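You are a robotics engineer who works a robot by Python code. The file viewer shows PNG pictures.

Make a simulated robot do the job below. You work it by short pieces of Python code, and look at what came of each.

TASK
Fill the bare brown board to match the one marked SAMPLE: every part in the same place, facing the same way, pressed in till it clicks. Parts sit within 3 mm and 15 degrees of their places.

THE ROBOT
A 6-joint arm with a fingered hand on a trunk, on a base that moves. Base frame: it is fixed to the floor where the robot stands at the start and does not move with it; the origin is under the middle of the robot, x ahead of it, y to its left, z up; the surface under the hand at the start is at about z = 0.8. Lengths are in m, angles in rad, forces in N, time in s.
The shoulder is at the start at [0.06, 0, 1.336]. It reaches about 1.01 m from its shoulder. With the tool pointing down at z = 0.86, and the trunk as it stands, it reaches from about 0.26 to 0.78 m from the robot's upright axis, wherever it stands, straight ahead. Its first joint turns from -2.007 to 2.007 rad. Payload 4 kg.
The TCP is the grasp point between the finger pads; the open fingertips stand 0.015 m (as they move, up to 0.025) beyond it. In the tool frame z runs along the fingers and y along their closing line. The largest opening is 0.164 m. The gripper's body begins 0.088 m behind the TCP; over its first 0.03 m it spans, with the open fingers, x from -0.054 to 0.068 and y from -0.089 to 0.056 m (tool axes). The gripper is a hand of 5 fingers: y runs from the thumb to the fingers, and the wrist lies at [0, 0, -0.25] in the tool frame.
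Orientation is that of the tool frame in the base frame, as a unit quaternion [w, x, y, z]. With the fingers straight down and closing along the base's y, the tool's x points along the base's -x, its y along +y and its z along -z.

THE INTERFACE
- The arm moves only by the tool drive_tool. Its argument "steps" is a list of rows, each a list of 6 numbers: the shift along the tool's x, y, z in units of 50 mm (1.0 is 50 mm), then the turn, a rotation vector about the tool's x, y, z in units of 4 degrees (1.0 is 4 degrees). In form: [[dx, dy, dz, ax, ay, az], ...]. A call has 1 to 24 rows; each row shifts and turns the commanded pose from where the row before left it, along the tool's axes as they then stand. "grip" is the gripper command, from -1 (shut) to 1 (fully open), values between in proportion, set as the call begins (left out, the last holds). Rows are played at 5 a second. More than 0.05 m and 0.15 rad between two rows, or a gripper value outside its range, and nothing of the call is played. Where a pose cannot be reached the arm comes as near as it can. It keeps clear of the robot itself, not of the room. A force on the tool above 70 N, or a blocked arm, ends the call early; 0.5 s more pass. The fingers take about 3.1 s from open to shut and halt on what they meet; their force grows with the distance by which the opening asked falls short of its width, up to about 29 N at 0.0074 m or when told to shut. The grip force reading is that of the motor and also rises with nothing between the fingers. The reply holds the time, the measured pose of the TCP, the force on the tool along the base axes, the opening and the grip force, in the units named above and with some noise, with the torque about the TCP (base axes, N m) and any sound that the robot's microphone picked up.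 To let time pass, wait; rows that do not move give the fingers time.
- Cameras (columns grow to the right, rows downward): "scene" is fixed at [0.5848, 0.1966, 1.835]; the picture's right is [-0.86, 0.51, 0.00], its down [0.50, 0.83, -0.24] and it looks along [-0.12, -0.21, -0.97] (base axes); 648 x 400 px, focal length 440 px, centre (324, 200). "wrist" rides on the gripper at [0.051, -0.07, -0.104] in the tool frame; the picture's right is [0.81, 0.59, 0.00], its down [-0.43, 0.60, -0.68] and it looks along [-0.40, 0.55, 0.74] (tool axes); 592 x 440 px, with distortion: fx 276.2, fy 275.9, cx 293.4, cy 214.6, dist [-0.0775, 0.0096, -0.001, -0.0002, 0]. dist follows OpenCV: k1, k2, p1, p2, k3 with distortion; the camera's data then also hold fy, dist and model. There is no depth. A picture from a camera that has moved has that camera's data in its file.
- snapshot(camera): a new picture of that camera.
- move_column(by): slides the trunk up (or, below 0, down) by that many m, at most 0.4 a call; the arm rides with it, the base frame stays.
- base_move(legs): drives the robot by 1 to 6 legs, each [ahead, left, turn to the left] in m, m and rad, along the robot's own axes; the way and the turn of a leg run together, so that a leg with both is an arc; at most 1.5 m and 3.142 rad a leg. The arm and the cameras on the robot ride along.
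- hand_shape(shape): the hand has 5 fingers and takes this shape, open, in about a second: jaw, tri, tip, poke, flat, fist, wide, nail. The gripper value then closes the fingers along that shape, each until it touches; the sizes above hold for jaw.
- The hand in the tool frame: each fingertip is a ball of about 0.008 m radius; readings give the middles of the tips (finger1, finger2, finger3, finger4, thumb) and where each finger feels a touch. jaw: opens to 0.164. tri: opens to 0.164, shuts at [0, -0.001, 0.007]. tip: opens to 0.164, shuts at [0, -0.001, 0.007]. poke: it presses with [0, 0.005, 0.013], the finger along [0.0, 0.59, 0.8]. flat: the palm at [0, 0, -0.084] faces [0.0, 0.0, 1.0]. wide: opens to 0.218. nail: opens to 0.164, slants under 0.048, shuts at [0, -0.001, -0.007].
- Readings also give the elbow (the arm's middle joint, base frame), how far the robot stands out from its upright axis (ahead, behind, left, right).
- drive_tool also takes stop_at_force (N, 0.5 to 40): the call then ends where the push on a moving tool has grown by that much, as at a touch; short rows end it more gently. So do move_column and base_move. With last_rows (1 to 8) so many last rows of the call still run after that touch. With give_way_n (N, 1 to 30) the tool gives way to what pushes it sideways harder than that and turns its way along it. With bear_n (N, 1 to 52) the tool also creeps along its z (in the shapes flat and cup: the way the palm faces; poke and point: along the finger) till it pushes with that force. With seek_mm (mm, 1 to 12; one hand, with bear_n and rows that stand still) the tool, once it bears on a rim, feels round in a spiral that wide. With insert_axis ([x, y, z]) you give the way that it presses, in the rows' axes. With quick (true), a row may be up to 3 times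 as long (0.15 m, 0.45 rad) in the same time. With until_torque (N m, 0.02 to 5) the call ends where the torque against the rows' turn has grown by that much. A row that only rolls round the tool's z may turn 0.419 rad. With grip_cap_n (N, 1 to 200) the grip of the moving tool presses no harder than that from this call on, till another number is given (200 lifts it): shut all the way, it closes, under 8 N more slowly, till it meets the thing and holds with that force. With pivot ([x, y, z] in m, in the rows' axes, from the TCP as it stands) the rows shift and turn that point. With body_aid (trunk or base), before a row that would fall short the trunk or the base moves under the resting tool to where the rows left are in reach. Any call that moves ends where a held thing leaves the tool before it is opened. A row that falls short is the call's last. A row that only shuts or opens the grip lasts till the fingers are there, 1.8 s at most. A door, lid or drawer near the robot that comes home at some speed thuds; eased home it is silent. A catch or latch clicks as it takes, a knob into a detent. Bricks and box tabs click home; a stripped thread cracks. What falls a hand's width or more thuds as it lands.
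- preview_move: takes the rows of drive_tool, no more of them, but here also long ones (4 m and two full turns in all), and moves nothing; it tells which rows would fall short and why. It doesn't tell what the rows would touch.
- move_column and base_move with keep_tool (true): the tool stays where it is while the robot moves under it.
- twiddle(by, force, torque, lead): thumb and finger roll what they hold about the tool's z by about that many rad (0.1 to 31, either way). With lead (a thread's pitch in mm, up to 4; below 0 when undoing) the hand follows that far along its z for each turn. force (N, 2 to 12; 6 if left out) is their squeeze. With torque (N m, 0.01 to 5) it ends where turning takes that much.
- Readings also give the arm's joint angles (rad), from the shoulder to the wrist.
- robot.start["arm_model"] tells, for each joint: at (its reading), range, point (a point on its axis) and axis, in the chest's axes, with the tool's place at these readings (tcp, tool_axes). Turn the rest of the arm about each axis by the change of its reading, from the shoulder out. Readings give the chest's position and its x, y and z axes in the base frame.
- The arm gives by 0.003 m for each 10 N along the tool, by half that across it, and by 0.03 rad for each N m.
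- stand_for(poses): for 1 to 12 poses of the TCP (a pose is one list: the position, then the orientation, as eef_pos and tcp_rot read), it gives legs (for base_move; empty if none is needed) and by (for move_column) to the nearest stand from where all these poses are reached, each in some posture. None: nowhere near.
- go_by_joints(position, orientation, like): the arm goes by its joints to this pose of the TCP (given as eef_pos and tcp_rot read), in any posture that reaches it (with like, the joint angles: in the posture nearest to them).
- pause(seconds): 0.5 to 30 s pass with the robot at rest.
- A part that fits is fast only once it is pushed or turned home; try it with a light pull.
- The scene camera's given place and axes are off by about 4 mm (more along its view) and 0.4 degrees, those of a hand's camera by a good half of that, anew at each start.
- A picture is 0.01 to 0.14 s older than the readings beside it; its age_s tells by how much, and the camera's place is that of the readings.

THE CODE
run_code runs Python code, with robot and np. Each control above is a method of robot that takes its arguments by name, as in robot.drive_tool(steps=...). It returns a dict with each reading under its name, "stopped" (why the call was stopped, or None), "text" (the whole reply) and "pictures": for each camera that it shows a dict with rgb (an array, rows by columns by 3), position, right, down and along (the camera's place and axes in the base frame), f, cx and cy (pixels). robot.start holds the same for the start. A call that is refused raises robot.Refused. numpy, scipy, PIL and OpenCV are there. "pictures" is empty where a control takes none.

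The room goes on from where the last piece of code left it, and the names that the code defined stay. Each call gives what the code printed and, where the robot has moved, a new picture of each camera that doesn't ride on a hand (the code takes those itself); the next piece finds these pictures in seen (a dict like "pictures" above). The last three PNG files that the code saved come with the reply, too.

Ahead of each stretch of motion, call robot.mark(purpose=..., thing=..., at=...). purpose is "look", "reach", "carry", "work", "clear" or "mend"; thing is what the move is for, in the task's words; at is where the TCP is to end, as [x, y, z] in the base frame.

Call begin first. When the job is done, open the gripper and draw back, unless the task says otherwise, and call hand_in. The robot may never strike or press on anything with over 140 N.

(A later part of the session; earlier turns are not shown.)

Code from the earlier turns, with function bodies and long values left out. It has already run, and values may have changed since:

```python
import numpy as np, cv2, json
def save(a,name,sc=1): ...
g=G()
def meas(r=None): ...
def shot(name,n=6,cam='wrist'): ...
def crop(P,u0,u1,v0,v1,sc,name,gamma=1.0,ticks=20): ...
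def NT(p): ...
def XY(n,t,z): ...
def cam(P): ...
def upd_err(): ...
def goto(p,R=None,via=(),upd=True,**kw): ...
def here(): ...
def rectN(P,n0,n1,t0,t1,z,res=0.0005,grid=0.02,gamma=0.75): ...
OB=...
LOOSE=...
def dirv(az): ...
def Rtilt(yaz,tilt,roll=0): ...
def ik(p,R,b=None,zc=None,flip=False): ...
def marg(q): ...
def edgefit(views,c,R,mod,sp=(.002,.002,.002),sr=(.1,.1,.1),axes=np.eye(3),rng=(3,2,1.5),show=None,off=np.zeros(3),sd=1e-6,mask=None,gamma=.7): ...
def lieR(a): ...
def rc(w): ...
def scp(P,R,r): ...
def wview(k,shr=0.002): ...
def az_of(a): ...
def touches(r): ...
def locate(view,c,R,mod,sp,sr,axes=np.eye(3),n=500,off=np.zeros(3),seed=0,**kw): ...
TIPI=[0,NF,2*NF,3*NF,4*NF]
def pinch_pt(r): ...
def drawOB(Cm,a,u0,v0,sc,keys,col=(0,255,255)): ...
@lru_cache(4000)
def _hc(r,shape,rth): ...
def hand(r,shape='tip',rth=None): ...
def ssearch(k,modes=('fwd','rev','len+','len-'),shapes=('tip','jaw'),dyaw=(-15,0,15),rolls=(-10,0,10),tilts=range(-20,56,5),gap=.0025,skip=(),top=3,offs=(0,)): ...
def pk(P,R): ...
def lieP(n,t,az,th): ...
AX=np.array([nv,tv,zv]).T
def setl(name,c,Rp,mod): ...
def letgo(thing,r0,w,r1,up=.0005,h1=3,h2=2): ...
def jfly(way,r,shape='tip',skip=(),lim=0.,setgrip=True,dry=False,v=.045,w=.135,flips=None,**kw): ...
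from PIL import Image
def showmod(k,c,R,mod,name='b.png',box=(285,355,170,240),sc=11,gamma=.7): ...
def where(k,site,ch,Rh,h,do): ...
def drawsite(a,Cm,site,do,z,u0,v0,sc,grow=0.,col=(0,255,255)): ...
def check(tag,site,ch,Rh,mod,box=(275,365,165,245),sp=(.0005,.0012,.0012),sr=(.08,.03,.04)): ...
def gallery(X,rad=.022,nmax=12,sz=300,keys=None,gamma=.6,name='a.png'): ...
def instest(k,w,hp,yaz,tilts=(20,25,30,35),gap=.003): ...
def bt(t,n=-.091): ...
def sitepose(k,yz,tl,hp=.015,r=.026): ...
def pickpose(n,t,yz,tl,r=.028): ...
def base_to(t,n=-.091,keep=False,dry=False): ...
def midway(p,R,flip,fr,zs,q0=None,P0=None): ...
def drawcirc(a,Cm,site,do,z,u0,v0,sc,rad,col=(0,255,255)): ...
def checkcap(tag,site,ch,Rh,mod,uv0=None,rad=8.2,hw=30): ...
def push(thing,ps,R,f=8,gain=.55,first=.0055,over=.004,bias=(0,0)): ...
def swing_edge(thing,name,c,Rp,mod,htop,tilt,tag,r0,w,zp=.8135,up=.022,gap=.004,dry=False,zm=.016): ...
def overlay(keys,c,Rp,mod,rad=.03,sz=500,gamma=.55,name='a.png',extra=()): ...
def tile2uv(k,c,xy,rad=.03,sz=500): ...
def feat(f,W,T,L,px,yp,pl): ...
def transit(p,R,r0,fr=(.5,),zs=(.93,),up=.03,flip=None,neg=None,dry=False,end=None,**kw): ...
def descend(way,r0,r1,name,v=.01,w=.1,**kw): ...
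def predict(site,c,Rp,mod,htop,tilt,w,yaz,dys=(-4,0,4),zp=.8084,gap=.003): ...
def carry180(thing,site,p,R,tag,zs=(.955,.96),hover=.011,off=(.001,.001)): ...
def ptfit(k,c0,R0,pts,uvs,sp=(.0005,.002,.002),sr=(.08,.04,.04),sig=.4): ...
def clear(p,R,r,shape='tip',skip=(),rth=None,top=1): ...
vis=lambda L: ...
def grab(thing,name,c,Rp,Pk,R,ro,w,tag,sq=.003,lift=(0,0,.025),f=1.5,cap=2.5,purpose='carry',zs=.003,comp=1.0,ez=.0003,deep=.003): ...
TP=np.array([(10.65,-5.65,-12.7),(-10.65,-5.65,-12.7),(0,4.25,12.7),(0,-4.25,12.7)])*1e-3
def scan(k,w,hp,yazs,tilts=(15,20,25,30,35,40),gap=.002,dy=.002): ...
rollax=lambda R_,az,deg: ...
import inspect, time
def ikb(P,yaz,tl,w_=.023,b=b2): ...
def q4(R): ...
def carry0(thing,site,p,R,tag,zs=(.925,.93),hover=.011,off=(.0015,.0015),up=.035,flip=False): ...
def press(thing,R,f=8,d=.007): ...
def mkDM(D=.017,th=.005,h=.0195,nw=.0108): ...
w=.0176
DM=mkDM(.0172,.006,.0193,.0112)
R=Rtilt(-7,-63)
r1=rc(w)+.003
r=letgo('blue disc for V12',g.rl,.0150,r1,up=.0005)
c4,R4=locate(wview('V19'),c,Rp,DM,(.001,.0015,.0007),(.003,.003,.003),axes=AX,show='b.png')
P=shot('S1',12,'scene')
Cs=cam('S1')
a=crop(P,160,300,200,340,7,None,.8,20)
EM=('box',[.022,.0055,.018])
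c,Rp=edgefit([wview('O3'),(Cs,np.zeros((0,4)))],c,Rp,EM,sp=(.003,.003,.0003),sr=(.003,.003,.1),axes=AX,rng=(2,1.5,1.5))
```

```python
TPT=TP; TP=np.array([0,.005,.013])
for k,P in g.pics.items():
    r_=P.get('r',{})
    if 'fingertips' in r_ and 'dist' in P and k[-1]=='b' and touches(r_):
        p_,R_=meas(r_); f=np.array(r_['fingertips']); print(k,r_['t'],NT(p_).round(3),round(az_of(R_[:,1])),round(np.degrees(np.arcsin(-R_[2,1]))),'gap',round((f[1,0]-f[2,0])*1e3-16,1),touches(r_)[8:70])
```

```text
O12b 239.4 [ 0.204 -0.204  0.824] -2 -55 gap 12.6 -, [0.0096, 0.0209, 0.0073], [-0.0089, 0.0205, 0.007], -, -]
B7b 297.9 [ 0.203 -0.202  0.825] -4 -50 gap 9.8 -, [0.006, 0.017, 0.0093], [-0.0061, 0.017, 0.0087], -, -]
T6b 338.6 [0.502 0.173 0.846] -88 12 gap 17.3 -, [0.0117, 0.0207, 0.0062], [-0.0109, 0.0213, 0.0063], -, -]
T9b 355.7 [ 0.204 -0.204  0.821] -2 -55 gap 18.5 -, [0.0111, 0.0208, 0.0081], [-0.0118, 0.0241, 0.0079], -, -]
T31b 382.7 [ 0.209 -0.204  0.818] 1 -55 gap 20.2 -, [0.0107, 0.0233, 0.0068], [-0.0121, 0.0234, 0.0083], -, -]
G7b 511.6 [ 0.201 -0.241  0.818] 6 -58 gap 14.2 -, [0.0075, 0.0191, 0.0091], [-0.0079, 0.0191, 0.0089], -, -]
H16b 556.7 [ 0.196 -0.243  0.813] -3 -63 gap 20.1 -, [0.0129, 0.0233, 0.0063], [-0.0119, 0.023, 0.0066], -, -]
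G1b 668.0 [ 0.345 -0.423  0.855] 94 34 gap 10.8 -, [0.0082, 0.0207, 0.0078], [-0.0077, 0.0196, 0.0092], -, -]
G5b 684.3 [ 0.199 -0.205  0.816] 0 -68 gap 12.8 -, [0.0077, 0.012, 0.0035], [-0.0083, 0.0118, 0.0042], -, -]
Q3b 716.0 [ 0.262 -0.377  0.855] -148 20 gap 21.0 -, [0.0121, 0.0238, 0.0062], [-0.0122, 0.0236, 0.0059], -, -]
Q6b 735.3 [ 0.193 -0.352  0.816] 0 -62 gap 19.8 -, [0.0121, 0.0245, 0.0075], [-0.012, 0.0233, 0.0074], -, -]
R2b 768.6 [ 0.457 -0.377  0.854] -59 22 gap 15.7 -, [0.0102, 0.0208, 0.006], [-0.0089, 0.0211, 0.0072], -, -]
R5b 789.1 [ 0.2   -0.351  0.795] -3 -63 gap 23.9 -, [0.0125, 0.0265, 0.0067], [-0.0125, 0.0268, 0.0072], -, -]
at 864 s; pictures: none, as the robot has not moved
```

```python
L=[]
for k,P in g.pics.items():
    r_=P.get('r',{})
    if 'fingertips' in r_ and 'dist' in P and touches(r_) and 390<r_['t']<660:
        p_,R_=meas(r_); f=np.array(r_['fingertips']); L.append((r_['t'],k,NT(p_).round(3).tolist(),round(az_of(R_[:,1])),round(np.degrees(np.arcsin(-R_[2,1]))),round((f[1,0]-f[2,0])*1e3-16,1),touches(r_)[11:66]))
for x in sorted(L): print(*x)
```

```text
390.6 T34 [0.313, -0.013, 0.884] -1 35 17.9 [0.0105, 0.0234, 0.0062], [-0.0111, 0.0221, 0.0073], -,
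392.2 T35 [0.314, -0.015, 0.882] -1 34 17.8 [0.0113, 0.0227, 0.0071], [-0.0113, 0.0242, 0.0062], -,
393.5 T36 [0.311, -0.015, 0.883] -1 34 17.3 [0.0107, 0.0226, 0.0062], [-0.0116, 0.0245, 0.0073], -,
395.5 T37 [0.31, -0.015, 0.876] -1 34 16.9 [0.0109, 0.0229, 0.0063], [-0.0114, 0.0242, 0.0046], -,
408.4 B12a [0.292, -0.379, 0.822] -44 15 8.2 [0.005, 0.0186, 0.0086], [-0.005, 0.017, 0.009], -, [-0
410.8 B14 [0.294, -0.378, 0.846] -44 15 8.3 [0.0049, 0.017, 0.0086], [-0.0049, 0.0167, 0.0092], -, 
425.8 B17a [0.204, -0.208, 0.795] 2 -63 10.8 [0.0061, 0.0164, 0.0069], [-0.0073, 0.0153, 0.0076], -,
427.5 B18 [0.214, -0.199, 0.903] 5 -38 10.3 [0.0071, 0.0148, 0.0071], [-0.0063, 0.015, 0.0079], -, 
429.2 B19 [0.214, -0.077, 0.902] 5 -38 10.3 [0.0074, 0.0156, 0.0074], [-0.0057, 0.0138, 0.0067], -,
437.2 B20 [0.33, -0.061, 0.882] -178 26 9.1 [0.0055, 0.0149, 0.0073], [-0.0062, 0.0152, 0.0071], -,
440.1 B21 [0.33, -0.058, 0.87] -178 26 9.0 [0.0061, 0.0137, 0.0063], [-0.0049, 0.0138, 0.007], -, 
443.0 B22 [0.331, -0.059, 0.872] -178 26 8.3 [0.0052, 0.0152, 0.0093], [-0.0055, 0.0151, 0.0089], -,
450.2 B23 [0.206, -0.191, 0.832] 0 -54 6.3 [0.0045, 0.0137, 0.0083], [-0.0062, 0.0143, 0.0078], -,
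453.9 B24 [0.209, -0.19, 0.804] 0 -54 6.4 [0.0051, 0.0139, 0.0071], [-0.0058, 0.0151, 0.0077], -,
462.1 B26a [0.203, -0.19, 0.798] -2 -63 8.2 [0.007, 0.0126, 0.0054], [-0.0075, 0.0124, 0.0087], -, 
463.3 B27 [0.201, -0.191, 0.818] -2 -63 9.3 [0.0066, 0.0126, 0.0048], [-0.0056, 0.0113, 0.0062], -,
470.8 B28 [0.332, -0.059, 0.882] -177 23 8.1 [0.0067, 0.0124, 0.0053], [-0.0059, 0.0111, 0.0057], -,
473.2 B29 [0.332, -0.061, 0.88] -177 23 7.4 [0.0056, 0.0137, 0.0074], [-0.0061, 0.0133, 0.0082], -,
476.2 B30 [0.331, -0.06, 0.869] 180 25 7.4 [0.0063, 0.0128, 0.0068], [-0.0059, 0.0138, 0.008], -, 
491.5 G2a [0.215, -0.102, 0.812] 17 -9 26.5 [0.0158, 0.0287, 0.0061], [-0.0159, 0.0282, 0.0092], -,
510.2 G7a [0.202, -0.243, 0.798] 6 -58 10.8 [0.0091, 0.0153, 0.006], [-0.0094, 0.0155, 0.007], -, -
511.6 G7b [0.201, -0.241, 0.818] 6 -58 14.2 [0.0075, 0.0191, 0.0091], [-0.0079, 0.0191, 0.0089], -,
533.8 H11a [0.214, -0.002, 0.803] -7 -24 29.5 [0.0152, 0.0286, 0.0057], [-0.018, 0.0287, 0.0094], -, 
535.3 H12 [0.2, -0.011, 0.827] -7 -24 28.2 [0.0144, 0.0281, 0.0055], [-0.0151, 0.0291, 0.0068], -,
540.8 H13 [0.224, -0.269, 0.822] 93 1 25.3 [0.0148, 0.028, 0.0061], [-0.0154, 0.0286, 0.0065], -, 
555.3 H16a [0.198, -0.244, 0.792] -3 -63 19.7 [0.0146, 0.0198, 0.0094], [-0.0129, 0.0218, 0.0042], -,
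556.7 H16b [0.196, -0.243, 0.813] -3 -63 20.1 [0.0129, 0.0233, 0.0063], [-0.0119, 0.023, 0.0066], -, 
556.7 H17 [0.196, -0.243, 0.813] -3 -63 20.1 [0.0129, 0.0233, 0.0063], [-0.0119, 0.023, 0.0066], -, 
565.1 H18 [0.417, -0.019, 0.897] -180 31 19.0 [0.012, 0.0235, 0.0082], [-0.0116, 0.0237, 0.0068], -, 
568.2 H19 [0.419, -0.019, 0.883] 179 31 17.0 [0.0115, 0.0208, 0.008], [-0.0134, 0.0221, 0.0058], -, 
585.8 T41a [0.221, 0.091, 0.803] 7 -30 24.1 [0.0158, 0.0288, 0.0108], [-0.0127, 0.0262, 0.0054], -,
587.2 T42 [0.207, 0.085, 0.82] 7 -30 24.1 [0.0165, 0.0292, 0.0126], [-0.014, 0.0263, 0.0072], -, 
590.7 T43 [0.208, -0.165, 0.807] -8 -31 23.4 [0.0158, 0.0302, 0.0133], [-0.0139, 0.0264, 0.0077], -,
596.0 T44 [0.225, -0.226, 0.823] -94 3 22.0 [0.0161, 0.0281, 0.0126], [-0.0143, 0.0271, 0.0079], -,
597.3 T45 [0.225, -0.222, 0.822] -94 3 22.7 [0.016, 0.0305, 0.013], [-0.0143, 0.0267, 0.0071], -, -
611.0 T48a [0.202, -0.246, 0.79] 0 -64 20.0 [0.0113, 0.0245, 0.0087], [-0.0111, 0.0253, 0.0079], -,
612.4 T49 [0.205, -0.248, 0.803] 0 -64 18.4 [0.0107, 0.0235, 0.009], [-0.0112, 0.0239, 0.0089], -, 
616.6 T50 [0.348, -0.024, 0.892] -1 24 17.9 [0.0103, 0.0243, 0.0084], [-0.0114, 0.0231, 0.0074], -,
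619.1 T51 [0.348, -0.023, 0.885] 1 26 17.9 [0.0104, 0.0241, 0.0087], [-0.011, 0.0241, 0.0074], -, 
621.4 T52 [0.348, -0.023, 0.873] 1 26 16.6 [0.0116, 0.023, 0.0085], [-0.0332, 0.0471, -0.0181], -,
623.5 T53 [0.344, -0.023, 0.873] 1 26 19.2 -, [-0.0105, 0.0239, 0.0094], -, -]
625.8 T54 [0.344, -0.023, 0.874] 1 26 16.1 [0.0114, 0.0218, 0.0081], [-0.0102, 0.0213, 0.0082], -,
629.8 T55 [0.205, -0.208, 0.807] 0 -50 16.1 [0.0095, 0.0216, 0.0081], [-0.011, 0.0216, 0.0083], -, 
640.1 T58a [0.197, -0.208, 0.789] -3 -63 19.4 [0.0156, 0.0219, 0.0109], [-0.0147, 0.0226, 0.0097], -,
643.8 T59 [0.202, -0.208, 0.797] -4 -63 17.9 [0.0116, 0.0229, 0.0081], [-0.0106, 0.023, 0.0084], -, 
647.9 T60 [0.349, -0.024, 0.89] -2 25 15.8 [0.0097, 0.0224, 0.0076], [-0.0106, 0.0221, 0.0078], -,
649.5 T61 [0.349, -0.022, 0.884] 0 25 16.0 [0.0103, 0.0217, 0.0079], [-0.0109, 0.022, 0.0073], -, 
651.5 T62 [0.35, -0.023, 0.879] 0 25 17.2 [0.0107, 0.0207, 0.0077], [-0.0109, 0.0212, 0.0064], -,
at 864 s; pictures: none, as the robot has not moved
```

```python
b3=np.r_[XY(-.02,-.13,0)[:2],0]; r_=rc(.022+.006)
for n_,t_ in((.745,-.16),(.735,-.175),(.725,-.19),(.715,-.21),(.71,-.24),(.71,-.27),(.70,-.17),(.625,-.21),(.60,-.24),(.58,-.27)):
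    o=[]
    for yz in range(-180,180,15):
        best=(-99,)
        for tl in(5,15,25,35,45):
            R_=Rtilt(yz,tl); p_=scp(XY(n_,t_,.809),R_,r_)
            if max(marg(ik(p_,R_,b=b3,flip=f)) for f in(False,True))<.05: continue
            best=max(best,(clear(p_,R_,r_,skip=('lrect','table'))[0],tl))
        if best[0]>3: o.append((yz,best[1],round(best[0])))
    print(n_,t_,o)
```

```text
0.745 -0.16 []
0.735 -0.175 []
0.725 -0.19 [(-180, 25, 6), (165, 15, 7)]
0.715 -0.21 [(-165, 15, 7)]
0.71 -0.24 [(150, 35, 7)]
0.71 -0.27 [(-150, 45, 6)]
0.7 -0.17 [(90, 5, 7)]
0.625 -0.21 [(150, 25, 7)]
0.6 -0.24 [(-150, 45, 6), (-135, 45, 20), (-120, 45, 16), (-105, 5, 13), (-90, 5, 6), (-75, 25, 6), (-60, 25, 6), (0, 15, 5), (15, 5, 14), (30, 25, 13), (45, 5, 14), (60, 5, 12), (75, 5, 13), (90, 5, 14), (105, 15, 14), (120, 35, 15), (135, 35, 5), (150, 25, 4), (165, 15, 12)]
0.58 -0.27 [(-180, 35, 14), (-165, 35, 13), (-150, 35, 15), (-135, 25, 22), (-120, 25, 22), (-105, 25, 24), (-90, 25, 14), (-75, 25, 8), (-60, 25, 7), (-45, 15, 14), (-30, 25, 8), (-15, 25, 15), (0, 25, 15), (15, 25, 10), (30, 15, 9), (45, 15, 13), (60, 15, 15), (75, 15, 22), (90, 25, 26), (105, 15, 24), (120, 15, 24), (135, 25, 13), (150, 35, 10)]
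at 864 s; pictures: none, as the robot has not moved
```

```python
for n_ in(.68,.69,.70):
  for t_ in(-.165,-.175,-.185):
    o=[]
    for yz in(80,90,100,110):
        best=(-99,)
        for tl in(-5,0,5,10,15):
            R_=Rtilt(yz,tl); p_=scp(XY(n_,t_,.809),R_,r_)
            if max(marg(ik(p_,R_,b=b3,flip=f)) for f in(False,True))<.05: continue
            cl=clear(p_,R_,r_,skip=('lrect','table')); best=max(best,(cl[0],tl,cl[1:]))
        o.append((yz,)+best)
    print(n_,t_,o)
L=[]
for yz in range(-180,180,15):
  for tl in range(-45,46,10):
    for rl in(-20,0,20):
        R_=Rtilt(yz,tl,rl); fd=R_@[0,.59,.8]
        if fd[2]>-.7: continue
        cs=[];ms=[]
        for P_ in(XY(.741,-.138,.8055),XY(.695,-.175,.8055)):
            p_=pk(P_,R_); cs.append(clear(p_,R_,0,'poke',skip=('lrect','table'))); ms.append(max(marg(ik(p_,R_,b=b3,flip=f)) for f in(False,True)))
        if min(ms)>.08: L.append((min(cs)[0],yz,tl,rl,round(float(np.degrees(np.arccos(-fd[2])))),round(float(min(ms)),2),cs))
L.sort(reverse=True)
for x in L[:12]: print(x)
```

```text
0.68 -0.165 [(80, -6.8, 15, ('sample', 'f2')), (90, -6.0, 15, ('sample', 'body')), (100, 2.1, 0, ('lbk2', 'th')), (110, 9.5, -5, ('stand2', 'f3'))]
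0.68 -0.175 [(80, -2.4, 15, ('lbk2', 'th')), (90, 0.9, 15, ('ltrB', 'f4')), (100, 7.0, 5, ('lbk2', 'th')), (110, 5.8, 5, ('lbk2', 'f2'))]
0.68 -0.185 [(80, 0.6, 15, ('ltrB', 'f4')), (90, -1.3, 15, ('ltrB', 'f4')), (100, 0.1, 15, ('lbk2', 'f2')), (110, -3.7, 15, ('lbk2', 'f2'))]
0.69 -0.165 [(80, -6.6, 15, ('sample', 'body')), (90, 0.6, 5, ('lbk2', 'th')), (100, 6.9, 5, ('sample', 'body')), (110, 1.3, 5, ('wall', 'f4'))]
0.69 -0.175 [(80, -2.9, 15, ('sample', 'body')), (90, 4.4, 10, ('ltrB', 'f4')), (100, 7.1, 10, ('lbk2', 'f2')), (110, 2.1, 10, ('wall', 'f4'))]
0.69 -0.185 [(80, 4.1, 15, ('ltrB', 'f4')), (90, 1.0, 15, ('lbk2', 'f2')), (100, -2.8, 15, ('lbk2', 'f2')), (110, -6.6, 15, ('lbk2', 'f2'))]
0.7 -0.165 [(80, -4.0, 5, ('ltrB', 'f4')), (90, 6.4, 0, ('ltrB', 'f4')), (100, -2.4, 10, ('wall', 'f4')), (110, -7.9, 10, ('wall', 'f4'))]
0.7 -0.175 [(80, 0.4, 10, ('ltrB', 'f4')), (90, 6.8, 5, ('wall', 'f4')), (100, -1.9, 15, ('wall', 'f4')), (110, -6.9, 15, ('wall', 'f4'))]
0.7 -0.185 [(80, 6.3, 10, ('ltrB', 'f4')), (90, 4.1, 15, ('lbk2', 'f2')), (100, -1.9, 15, ('wall', 'f4')), (110, -6.9, 15, ('wall', 'f4'))]
(-4.1, -45, 5, 20, 37, 0.17, [(-4.1, 'sample', 'th'), (0.6, 'lbk2', 'f4')])
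(-11.7, -75, 15, 20, 28, 0.34, [(-11.7, 'sample', 'th'), (-6.0, 'lbk2', 'f3')])
(-12.0, -180, 15, -20, 28, 0.19, [(-12.0, 'stand2', 'f3'), (-6.0, 'lbk2', 'f2')])
(-12.1, -120, 35, 0, 6, 0.13, [(-12.1, 'stand2', 'f4'), (-9.3, 'lbk2', 'f3')])
(-12.3, -180, 25, -20, 21, 0.49, [(-12.3, 'sample', 'f4'), (-11.8, 'lbk2', 'f2')])
(-12.7, -90, 25, 20, 21, 0.41, [(-3.7, 'sample', 'th'), (-12.7, 'lbk2', 'f3')])
(-12.9, -60, 5, 20, 37, 0.38, [(-12.9, 'sample', 'th'), (0.8, 'lbk2', 'f3')])
(-12.9, -75, 5, 20, 37, 0.49, [(-12.9, 'sample', 'th'), (0.8, 'lbk2', 'f3')])
(-13.0, 135, 5, -20, 37, 0.23, [(-13.0, 'sample', 'f3'), (-10.1, 'sample', 'f3')])
(-13.0, -135, 35, 0, 6, 0.47, [(-13.0, 'stand2', 'f4'), (-10.3, 'lbk2', 'f2')])
(-13.1, -150, 15, 0, 22, 0.3, [(-13.0, 'sample', 'f4'), (-13.1, 'sample', 'f4')])
(-13.2, -150, 25, 0, 13, 0.53, [(-13.2, 'sample', 'f4'), (-12.9, 'sample', 'f4')])
at 864 s; pictures: none, as the robot has not moved
```

```python
print(TIPI,[hand(.03)[0][i].round(3) for i in TIPI]); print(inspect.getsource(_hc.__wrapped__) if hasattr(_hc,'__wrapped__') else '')
import itertools
def psearch(shape,r,tip,Ps,skip,b,yazs=range(-180,180,15),tilts=range(-40,41,10),rolls=range(-40,41,10),top=5):
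    Hs,nm=hand(r,shape); T=Hs[TIPI[tip],:3]; oth=[TIPI[j] for j in range(5) if j!=tip]; L=[]
    for yz,tl,rl in itertools.product(yazs,tilts,rolls):
        R_=Rtilt(yz,tl,rl)
        if ((Hs[oth,:3]-T)@R_.T)[:,2].min()<.003 or -R_[2,2]<.7: continue
        ms=[max(marg(ik(P_-R_@T,R_,b=b,flip=f)) for f in(False,True)) for P_ in Ps]
        if min(ms)<.08: continue
        cs=[clear(Ps[0]-R_@T,R_,r,shape,skip=skip)]
        if cs[0][0]<0: continue
        cs+=[clear(P_-R_@T,R_,r,shape,skip=skip) for P_ in Ps[1:]]
        L.append((min(cs)[0],yz,tl,rl,round(float(min(ms)),2),cs))
    L.sort(reverse=True)
    for x in L[:top]: print(shape,r,tip,x)
Ps=[XY(.741,-.140,.8135),XY(.68,-.205,.8135)]
t0=time.time()
for shape,r_,tip in(('tip',.03,0),('tip',.03,3),('tip',.03,1),('tip',.03,2),('tip',.06,4),('jaw',.01,1),('jaw',.01,4)):
    psearch(shape,r_,tip,Ps,('lrect','table','lbk2'),b3,top=3)
print(time.time()-t0)
```

```text
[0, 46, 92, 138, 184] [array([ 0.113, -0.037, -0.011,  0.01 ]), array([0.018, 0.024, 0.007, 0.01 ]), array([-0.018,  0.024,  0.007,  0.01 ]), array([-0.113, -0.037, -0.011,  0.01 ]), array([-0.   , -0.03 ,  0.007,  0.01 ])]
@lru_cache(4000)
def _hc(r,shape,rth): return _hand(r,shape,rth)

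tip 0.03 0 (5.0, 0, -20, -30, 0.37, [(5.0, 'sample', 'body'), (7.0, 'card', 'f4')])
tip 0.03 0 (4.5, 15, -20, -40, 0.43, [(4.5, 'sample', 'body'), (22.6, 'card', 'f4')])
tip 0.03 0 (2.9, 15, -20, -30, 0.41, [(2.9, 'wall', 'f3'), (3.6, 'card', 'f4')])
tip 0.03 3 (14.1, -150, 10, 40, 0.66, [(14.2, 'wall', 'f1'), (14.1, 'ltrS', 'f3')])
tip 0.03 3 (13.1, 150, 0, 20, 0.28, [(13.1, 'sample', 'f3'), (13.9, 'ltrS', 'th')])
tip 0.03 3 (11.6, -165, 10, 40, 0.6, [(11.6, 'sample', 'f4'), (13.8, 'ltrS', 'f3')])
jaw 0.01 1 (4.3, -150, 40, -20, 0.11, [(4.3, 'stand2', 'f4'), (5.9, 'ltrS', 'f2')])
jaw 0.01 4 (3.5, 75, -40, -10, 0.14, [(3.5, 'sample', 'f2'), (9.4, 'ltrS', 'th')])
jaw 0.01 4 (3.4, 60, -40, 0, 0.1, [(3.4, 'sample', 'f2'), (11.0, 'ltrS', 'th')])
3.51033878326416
at 864 s; pictures: none, as the robot has not moved
```

```python
T4=hand(.03)[0][138,:3]
def S_(P,yz,tl,w_=.022,rl=0): R_=Rtilt(yz,tl,rl); return scp(P,R_,rc(w_)),R_
poses={'edgeD':S_(XY(.215,-.353,.809),0,-63),'edge30':S_(XY(.21,-.30,.811),0,-63),'edge41':S_(XY(.21,-.41,.811),0,-63),'layD':S_(XY(.22,-.353,.81),0,15),
 'C19':S_(XY(.281,-.012,.868),0,-45,.017),'V12':S_(XY(.322,.071,.857),0,45,.017),'D7':S_(XY(.362,.074,.859),0,27),'C2':S_(XY(.4015,.074,.874),180,27),'C1':S_(XY(.4018,.116,.874),180,27),
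 'bk2':S_(XY(.664,-.216,.811),-72,15),'bk1':S_(XY(.565,-.183,.811),-138,20),'rectg':S_(XY(.68,-.205,.809),100,12),'push':(XY(.741,-.14,.8135)-Rtilt(150,0,20)@T4,Rtilt(150,0,20)),'trB':S_(XY(.772,-.24,.828),-150,22,.036),'trS':S_(XY(.653,-.292,.818),180,22,.025)}
b0=np.array(g.last['robot x, y, heading'])
for bn,bt in((-.096,-.131),(-.05,-.12),(-.02,-.12),(0,-.11)):
    b_=np.r_[XY(bn,bt,0)[:2],b0[2]]; o=[]
    for k,(p_,R_) in poses.items():
        m=max(marg(ik(p_,R_,b=b_,flip=f)) for f in(False,True)); sh=np.r_[b0[:2]-b_[:2],0]
        s=robot.stand_for(poses=[list(map(float,p_+sh))+list(map(float,q4(R_)))]); ok=(s.get('legs')==[] and abs(s.get('by') or 0)<1e-6)
        o.append('%s %.2f%s'%(k,m,'' if ok else '(X %s %s)'%(np.round(s.get('legs') or [],2).tolist(),s.get('by'))))
    print(bn,bt,' | '.join(o))
```

```text
-0.096 -0.131 edgeD 0.25 | edge30 0.22 | edge41 0.28 | layD 0.67 | C19 0.22 | V12 0.19(X [] -0.2) | D7 0.57(X [] -0.1) | C2 0.39 | C1 0.58 | bk2 -1.00(X [[0.15, 0.08, 0.0]] -0.1) | bk1 0.86(X [[0.08, 0.0, 0.0]] 0.0) | rectg -1.00(X [[0.15, 0.08, 0.0]] -0.1) | push -1.00(X [[0.15, 0.08, 0.0]] -0.1) | trB -1.00(X [[0.15, 0.08, 0.0]] -0.3) | trS 0.31(X [[0.08, 0.0, 0.0]] -0.1)
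-0.05 -0.12 edgeD 0.33 | edge30 0.36 | edge41 0.33 | layD 0.60 | C19 0.20 | V12 0.32(X [] -0.1) | D7 0.69 | C2 0.30 | C1 0.47 | bk2 -1.00(X [[0.15, 0.08, 0.0]] -0.1) | bk1 1.05(X [] -0.1) | rectg 0.05(X [[0.08, 0.0, 0.0]] -0.2) | push -1.00(X [[0.08, 0.08, 0.0]] -0.2) | trB -1.00(X [[0.15, 0.08, 0.0]] -0.1) | trS 0.61(X [] -0.2)
-0.02 -0.12 edgeD 0.38 | edge30 0.30 | edge41 0.36 | layD 0.55 | C19 0.26 | V12 0.39 | D7 0.75 | C2 0.29 | C1 0.45 | bk2 0.32(X [[0.15, 0.08, 0.0]] 0.0) | bk1 1.06 | rectg 0.42(X [[0.08, 0.08, 0.0]] -0.1) | push 0.28(X [[0.15, 0.08, 0.0]] 0.0) | trB -1.00(X [[0.15, 0.08, 0.0]] -0.1) | trS 0.86(X [[0.08, 0.0, 0.0]] 0.0)
0 -0.11 edgeD 0.34 | edge30 0.22 | edge41 0.36 | layD 0.53 | C19 0.29 | V12 0.44 | D7 0.80 | C2 0.26 | C1 0.40 | bk2 0.47(X [[0.08, 0.0, 0.0]] -0.1) | bk1 1.00 | rectg 0.56(X [[0.08, 0.0, 0.0]] -0.1) | push 0.46(X [[0.08, 0.0, 0.0]] -0.1) | trB 0.06(X [[0.08, 0.0, 0.0]] -0.2) | trS 0.93(X [] -0.1)
at 864 s; pictures: scene
```

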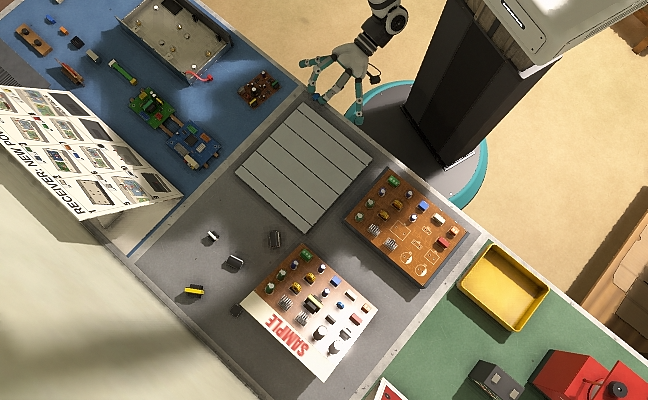

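```python
gallery(XY(.664,-.216,.811),rad=.035,nmax=8,name='a.png'); gallery(XY(.565,-.183,.811),rad=.035,nmax=8,name='b.png')
ssearch('bk2',modes=('fwd','rev'),shapes=('tip',),dyaw=(0,),rolls=(0,),top=6); ssearch('bk1',modes=('fwd','rev'),shapes=('tip',),dyaw=(0,),rolls=(0,),top=6)
```

```text
bk2 fwd tip [(0, 0, 20, 0, (4.0, 'table', 'f2')), (0, 0, 25, 0, (4.0, 'table', 'f2')), (0, 0, 30, 0, (4.0, 'table', 'f2')), (0, 0, 15, 0, (3.9, 'sample', 'th')), (0, 0, 35, 0, (1.0, 'ltrS', 'f3')), (0, 0, 40, 0, (-2.0, 'ltrS', 'f3'))]
bk2 rev tip [(0, 0, 20, 0, (4.0, 'table', 'f2')), (0, 0, 25, 0, (4.0, 'table', 'f2')), (0, 0, 30, 0, (4.0, 'table', 'f2')), (0, 0, 35, 0, (2.6, 'sample', 'body')), (0, 0, 15, 0, (0.1, 'ltrB', 'f4')), (0, 0, 10, 0, (-4.7, 'ltrB', 'f4'))]
bk1 fwd tip [(0, 0, 30, 0, (4.0, 'table', 'f2')), (0, 0, 35, 0, (4.0, 'table', 'f2')), (0, 0, 40, 0, (4.0, 'table', 'f2')), (0, 0, 25, 0, (0.9, 'sample', 'th')), (0, 0, 45, 0, (0.8, 'plate', 'f3')), (0, 0, 50, 0, (-3.1, 'plate', 'f3'))]
bk1 rev tip [(0, 0, 10, 0, (1.9, 'plate', 'th')), (0, 0, 15, 0, (-0.2, 'sample', 'f2')), (0, 0, 5, 0, (-3.1, 'plate', 'th')), (0, 0, 20, 0, (-5.0, 'sample', 'f2')), (0, 0, 0, 0, (-5.2, 'plate', 'th')), (0, 0, 30, 0, (-6.4, 'sample', 'f2'))]
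at 864 s; pictures: a.png, b.png
```

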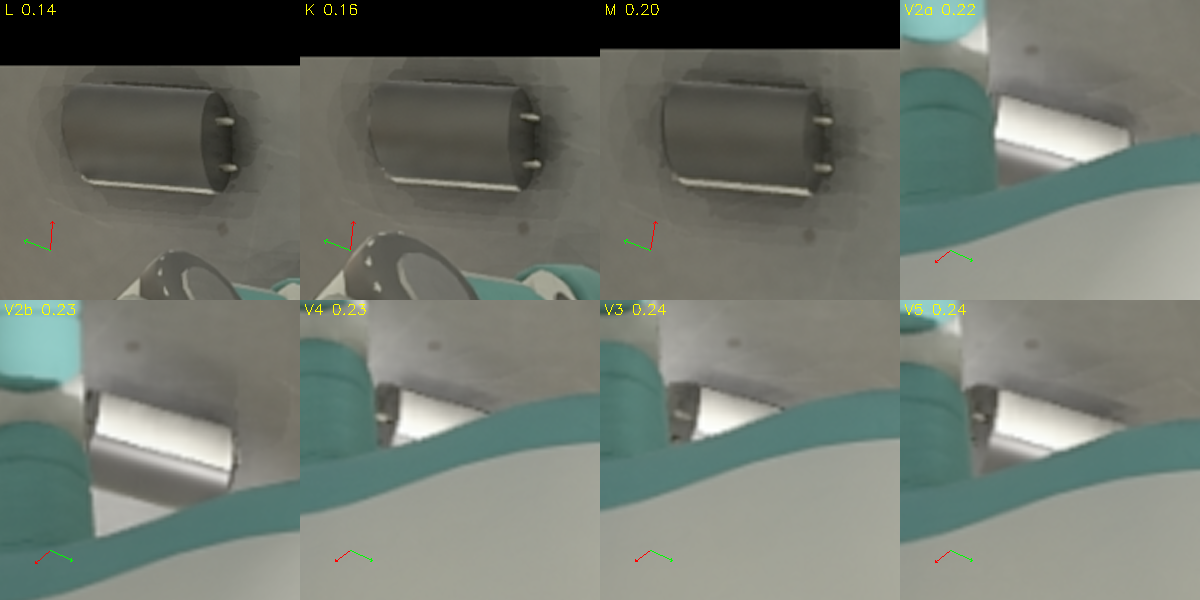

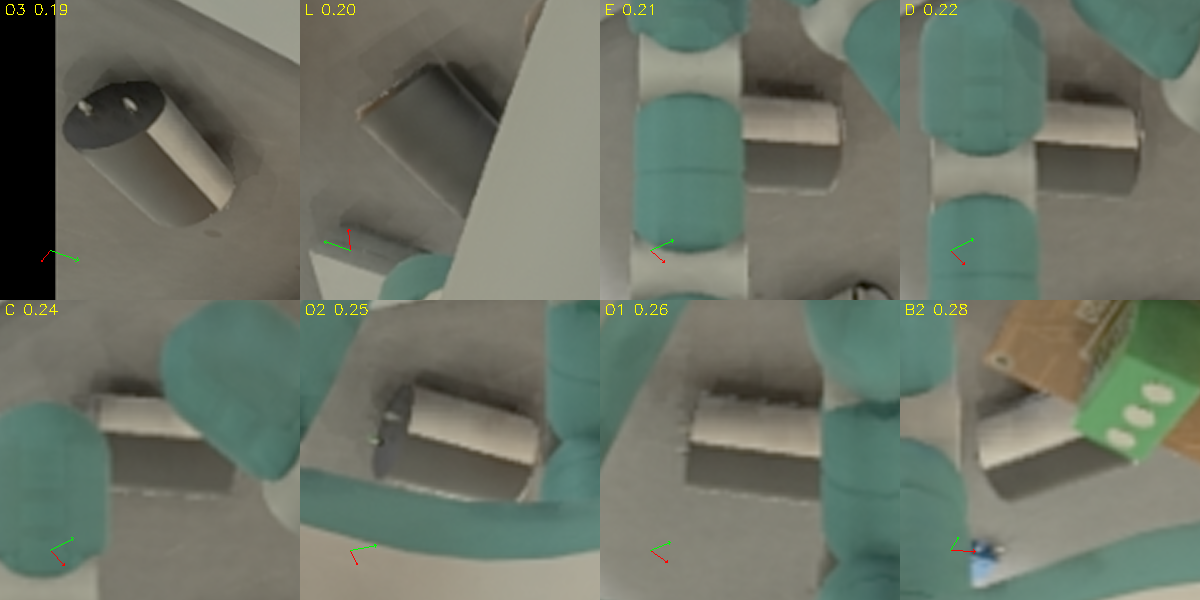

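```python
KM=('cyl',[.022,.022,.034])
c,Rp=lieP(.664,-.216,-72,.022); c,Rp=locate(wview('L'),c,Rp,KM,(.002,.002,.0003),(.003,.003,.05),axes=AX)
c,Rp=edgefit([wview(k) for k in('L','K','M')],c,Rp,KM,sp=(.002,.002,.0005),sr=(.003,.003,.05),axes=AX,sd=.001,rng=(2,1.5)); print(NT(c),az_of(-Rp[:,2])); cb2,Rb2=c,Rp
overlay(['L','K','V2b'],c,Rp,KM,rad=.03,sz=450,name='t.png'); a=np.array(Image.open('t.png'))
c,Rp=lieP(.565,-.183,-138,.022); c,Rp=locate(wview('O3'),c,Rp,KM,(.002,.002,.0003),(.003,.003,.05),axes=AX); print(NT(c),az_of(-Rp[:,2])); cb1,Rb1=c,Rp
overlay(['O3','O2','D'],c,Rp,KM,rad=.03,sz=450,name='t.png'); save(np.vstack([a,np.array(Image.open('t.png'))]),'a.png')
```

```text
coarse [2.6 0.2 0.1] [ 0.1  0.1 -2.5] 18.4
fit d [-0.2  0.1 -0.4] rot [ 0.1  0.  -0.6] sd [0.1 0.2 0.4] [0.2 0.2 0.2] n 50 rms 0.41 dims [22. 22. 34.]
fit d [ 0.4 -0.3  0.6] rot [-0.1 -0.  -0.4] sd [0.2 0.3 0.7] [0.2 0.2 0.2] n 128 rms 0.74 dims [21.5 21.5 34. ]
[ 0.6669 -0.2159  0.8113] -75.43873273780486
coarse [2.3 1.9 0.1] [0.  0.1 4.3] 20.8
fit d [ 0.5  0.3 -0.3] rot [ 0.  -0.   0.4] sd [0.5 0.1 0.3] [0.2 0.2 0.4] n 57 rms 0.52 dims [22. 22. 34.]
[ 0.5678 -0.1808  0.8108] -133.31460663563544
at 864 s; pictures: t.png, a.png
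```

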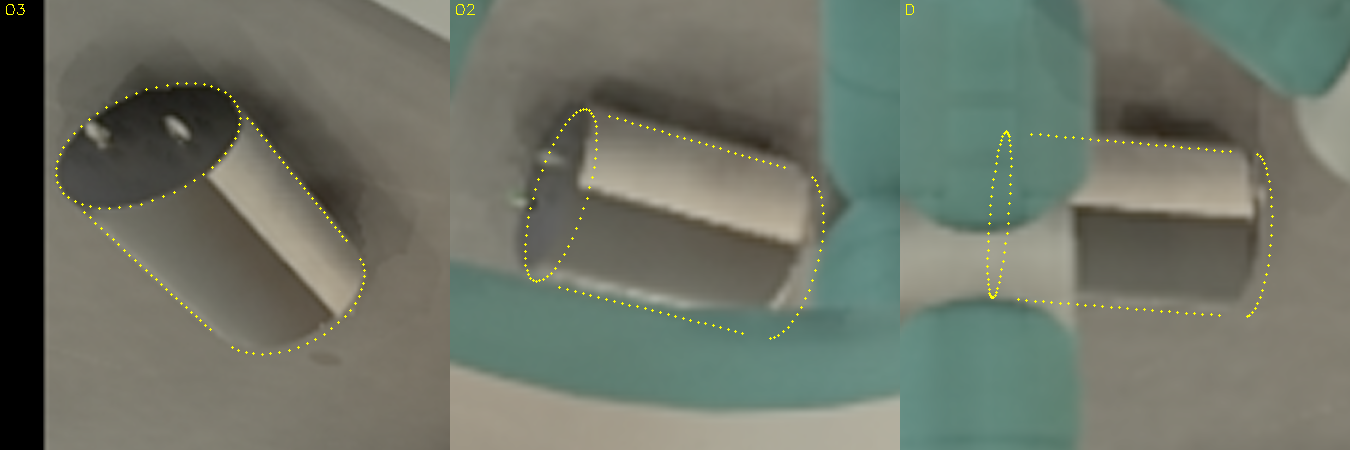

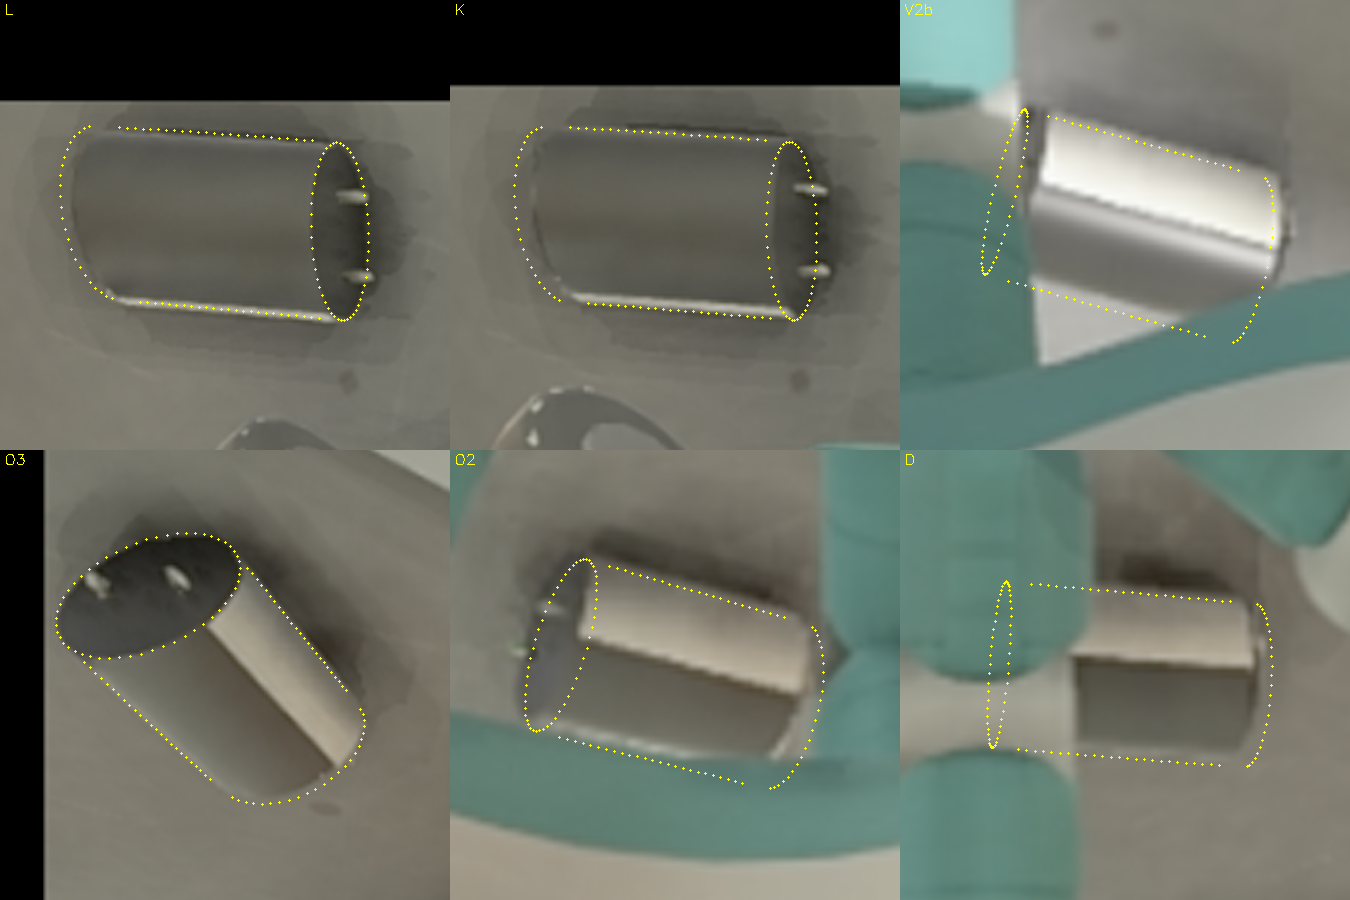

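```python
KM=('cyl',[.0212,.0212,.0325]); setl('bk2',np.r_[cb2[:2],.8106],Rb2,KM); setl('bk1',np.r_[cb1[:2],.8106],Rb1,KM)
w=.0212; ro=rc(w+.009); c,Rp=OB['lbk2'][:2]; Pk=np.r_[c[:2],.8106]; R=Rtilt(-75,22); bn,bt=0.,-.115
bnow=NT(np.r_[g.last['robot x, y, heading'][:2],0]); sh=XY(bn-bnow[0],bt-bnow[1],0); ph=scp(Pk+[0,0,.065],R,ro)
print([clear(ph-sh*s,R,ro) for s in(0,.25,.5,.75,1)],clear(scp(Pk,R,ro),R,ro,skip=('lbk2','table'),top=3),ik(ph-sh,R).round(2))
robot.mark(purpose='reach',thing='black capacitor for C2',at=list(scp(Pk,R,ro)))
wm,fm=midway(ph-sh,R,False,(.2,.45,.75),(.875,.895,.89))
way=[(here()+XY(-.002,0,.025),g.R)]+wm+[(ph-sh,R)]; g.r0=r1
try: r=jfly(way,ro,flips=[False]+fm+[False],w=.147,skip=('ldisc',))
finally: g.r0=None
print(r['joint angles'])
```

```text
[(21.6, 'sample', 'th'), (14.5, 'sample', 'f1'), (3.6, 'sample', 'f1'), (13.2, 'sample', 'f1'), (24.0, 'sample', 'f1')] [(8.0, 'sample', 'th'), (16.0, 'ltrS', 'f3'), (18.8, 'stand2', 'th')] [-0.07  1.49  0.    0.95  0.42  0.93  0.78]
[ 0.62  1.33  0.    2.13 -0.84 -0.82 -0.23]
[ 0.11  1.1   0.    2.06 -0.44 -0.27  0.08]
[-0.12  1.19  0.    1.59  0.03  0.39  0.47]
clearance -1.4 ('table', 'th') 2 / 19
Traceback (most recent call last):
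  File "code414", line 8, in <module>
    try: r=jfly(way,ro,flips=[False]+fm+[False],w=.147,skip=('ldisc',))
           ~~~~^^^^^^^^^^^^^^^^^^^^^^^^^^^^^^^^^^^^^^^^^^^^^^^^^^^^^^^^
  File "code188", line 2, in jfly
    ps=jpath(way,v,w,flips); Qr=g.Qr.copy(); safe(ps,r,shape,skip,lim)
                                             ~~~~^^^^^^^^^^^^^^^^^^^^^
  File "code39", line 9, in safe
    if c[0][0]<lim: raise RuntimeError('too close')
                    ^^^^^^^^^^^^^^^^^^^^^^^^^^^^^^^
RuntimeError: too close
at 864 s; pictures: none, as the robot has not moved
```

```python
ph=scp(Pk+[0,0,.085],R,ro); print([clear(ph-sh*s,R,ro) for s in(0,.25,.5,.75,1)])
p0=here()+XY(-.005,0,.05)
wm,fm=midway(ph-sh,R,False,(.2,.45,.75),(.895,.91,.905))
way=[(p0,g.R)]+wm+[(ph-sh,R)]; g.r0=r1
try: r=jfly(way,ro,flips=[False]+fm+[False],w=.147,skip=('ldisc',),lim=1.)
finally: g.r0=None
print(r['joint angles'])
if not r['stopped']:
    r=base_to(bt,bn)
    P=shot('K6',6); c,Rp=locate(wview('K6'),c,Rp,KM,(.002,.002,.0003),(.003,.003,.04),axes=AX,show='b.png',sd=.0007); print(NT(c),az_of(-Rp[:,2]),NT(pinch_pt(ro)))
    a=crop(P,0,592,0,440,2,None,.7,50); drawOB(cam('K6'),a,0,0,2,['sample','ltrS','ltrB','lrect','lbk1','plate']); save(a,'a.png')
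```

```text
[(33.2, 'sC5', 'th'), (25.5, 'sample', 'f1'), (18.8, 'sample', 'f1'), (28.2, 'sample', 'f1'), (38.7, 'sC5', 'f1')]
[ 0.62  1.27  0.    2.18 -0.84 -0.82 -0.23]
[ 0.11  1.06  0.    2.1  -0.44 -0.27  0.08]
[-0.12  1.15  0.    1.62  0.03  0.39  0.47]
clearance 14.8 ('table', 'th') 2 / 19
t 868.7 ntz [ 0.5637 -0.2068  0.9161] err [ 0.1 -0.3  2.1] deg [0.2 0.2 0. ] F [0.3, -0.2, -0.3] w 0.0634 gf 0.0 stop 
[-0.077, 1.396, 0.0, 1.073, 0.433, 0.909, 0.766]
t 870.4 ntz [ 0.6616 -0.1885  0.9159] err [0. 0. 0.] deg [0. 0. 0.] F [0.6, -0.3, 0.0] w 0.0634 gf 0.0 stop 
base [ 0.0082 -0.1133  0.    ] -0.003
coarse [0.6 2.5 0. ] [0.  0.  2.5] 18.4
fit d [-0.1  0.6 -0. ] rot [-0.  -0.  -0.7] sd [0.1 0.2 0.3] [0.2 0.2 0.6] n 47 rms 0.5 dims [21.2 21.2 31.8]
[ 0.6674 -0.2128  0.8106] -73.6036431621661 [ 0.6684 -0.2143  0.8974]
at 870 s; pictures: scene, b.png, a.png
```

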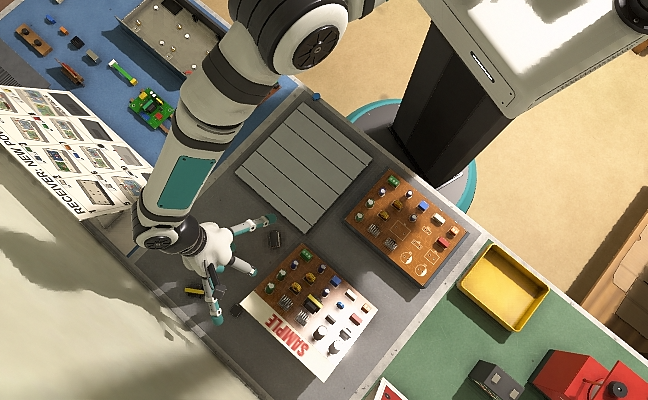

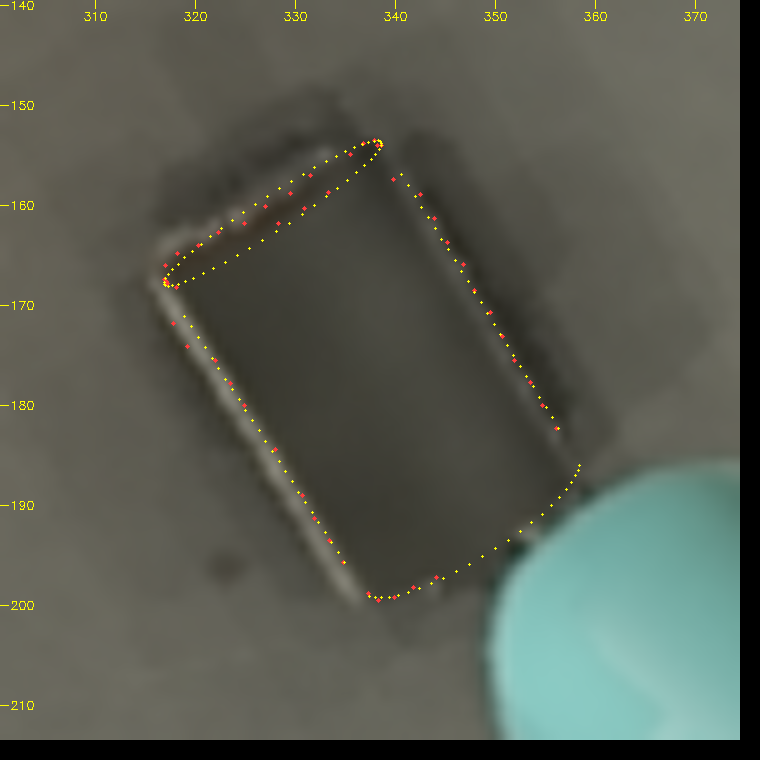

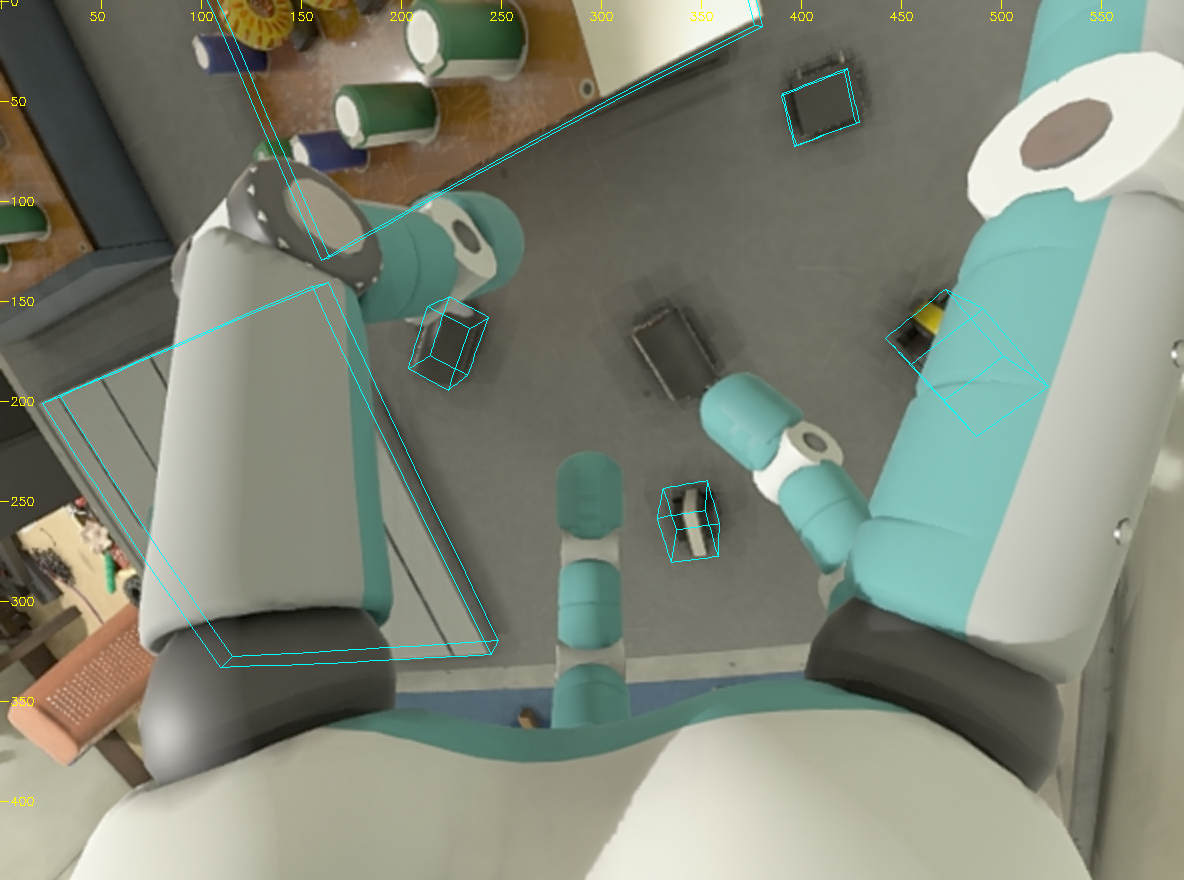

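```python
KM=('cyl',[.0214,.0214,.032]); c=np.r_[(c-XY(.0003,0,0))[:2],.8107]; setl('bk2',c,Rp,KM); Pk=np.r_[(c-Rp[:,2]*.002)[:2],.8107]; R=Rtilt(az_of(-Rp[:,2]),23)
way=[(scp(Pk+[0,0,.04],R,ro),R),(scp(Pk+[0,0,.016],R,ro),R)]
r=descend(way,ro,ro,'bk2',v=.025,setgrip=False)
P=shot('K7',6); c,Rp=locate(wview('K7'),c,Rp,KM,(.001,.001,.0003),(.003,.003,.02),axes=AX,show='b.png',sd=.0007); print(NT(c),az_of(-Rp[:,2]),NT(pinch_pt(ro)))
ce,Re=lieP(.741,-.137,100,.0055); ce,Re=locate(wview('K6'),ce,Re,EM,(.002,.002,.0003),(.003,.003,.08),axes=AX,sd=.001,show='a.png'); print(NT(ce),az_of(-Re[:,2]))
```

```text
clearance 9.9 ('sample', 'th') 4 / 5
t 871.8 ntz [ 0.6599 -0.1914  0.8459] err [ 0.4 -2.   0.3] deg [-0.2  0.2  0.3] F [0.9, 0.2, 0.5] w 0.0634 gf 0.1 stop 
coarse [ 0.8 -1.3  0.1] [ 0.  -0.  -0.2] 16.8
fit d [-0.5 -0.2  0. ] rot [0.  0.  0.1] sd [0.1 0.2 0.3] [0.2 0.2 0.6] n 42 rms 0.63 dims [22.5 22.5 31.9]
[ 0.6674 -0.2144  0.8108] -73.71324909973015 [ 0.6674 -0.2168  0.827 ]
coarse [2.8 1.  0.1] [-0.  0. -3.] 18.5
fit d [ 0.1 -0.2 -0. ] rot [ 0.  -0.  -4.7] sd [0.1 0.5 0.3] [0.2 0.2 0.9] n 48 rms 0.38 dims [21.9  1.6 18. ]
[ 0.7439 -0.1361  0.8029] 92.28312501967541
at 872 s; pictures: scene, b.png, a.png
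```

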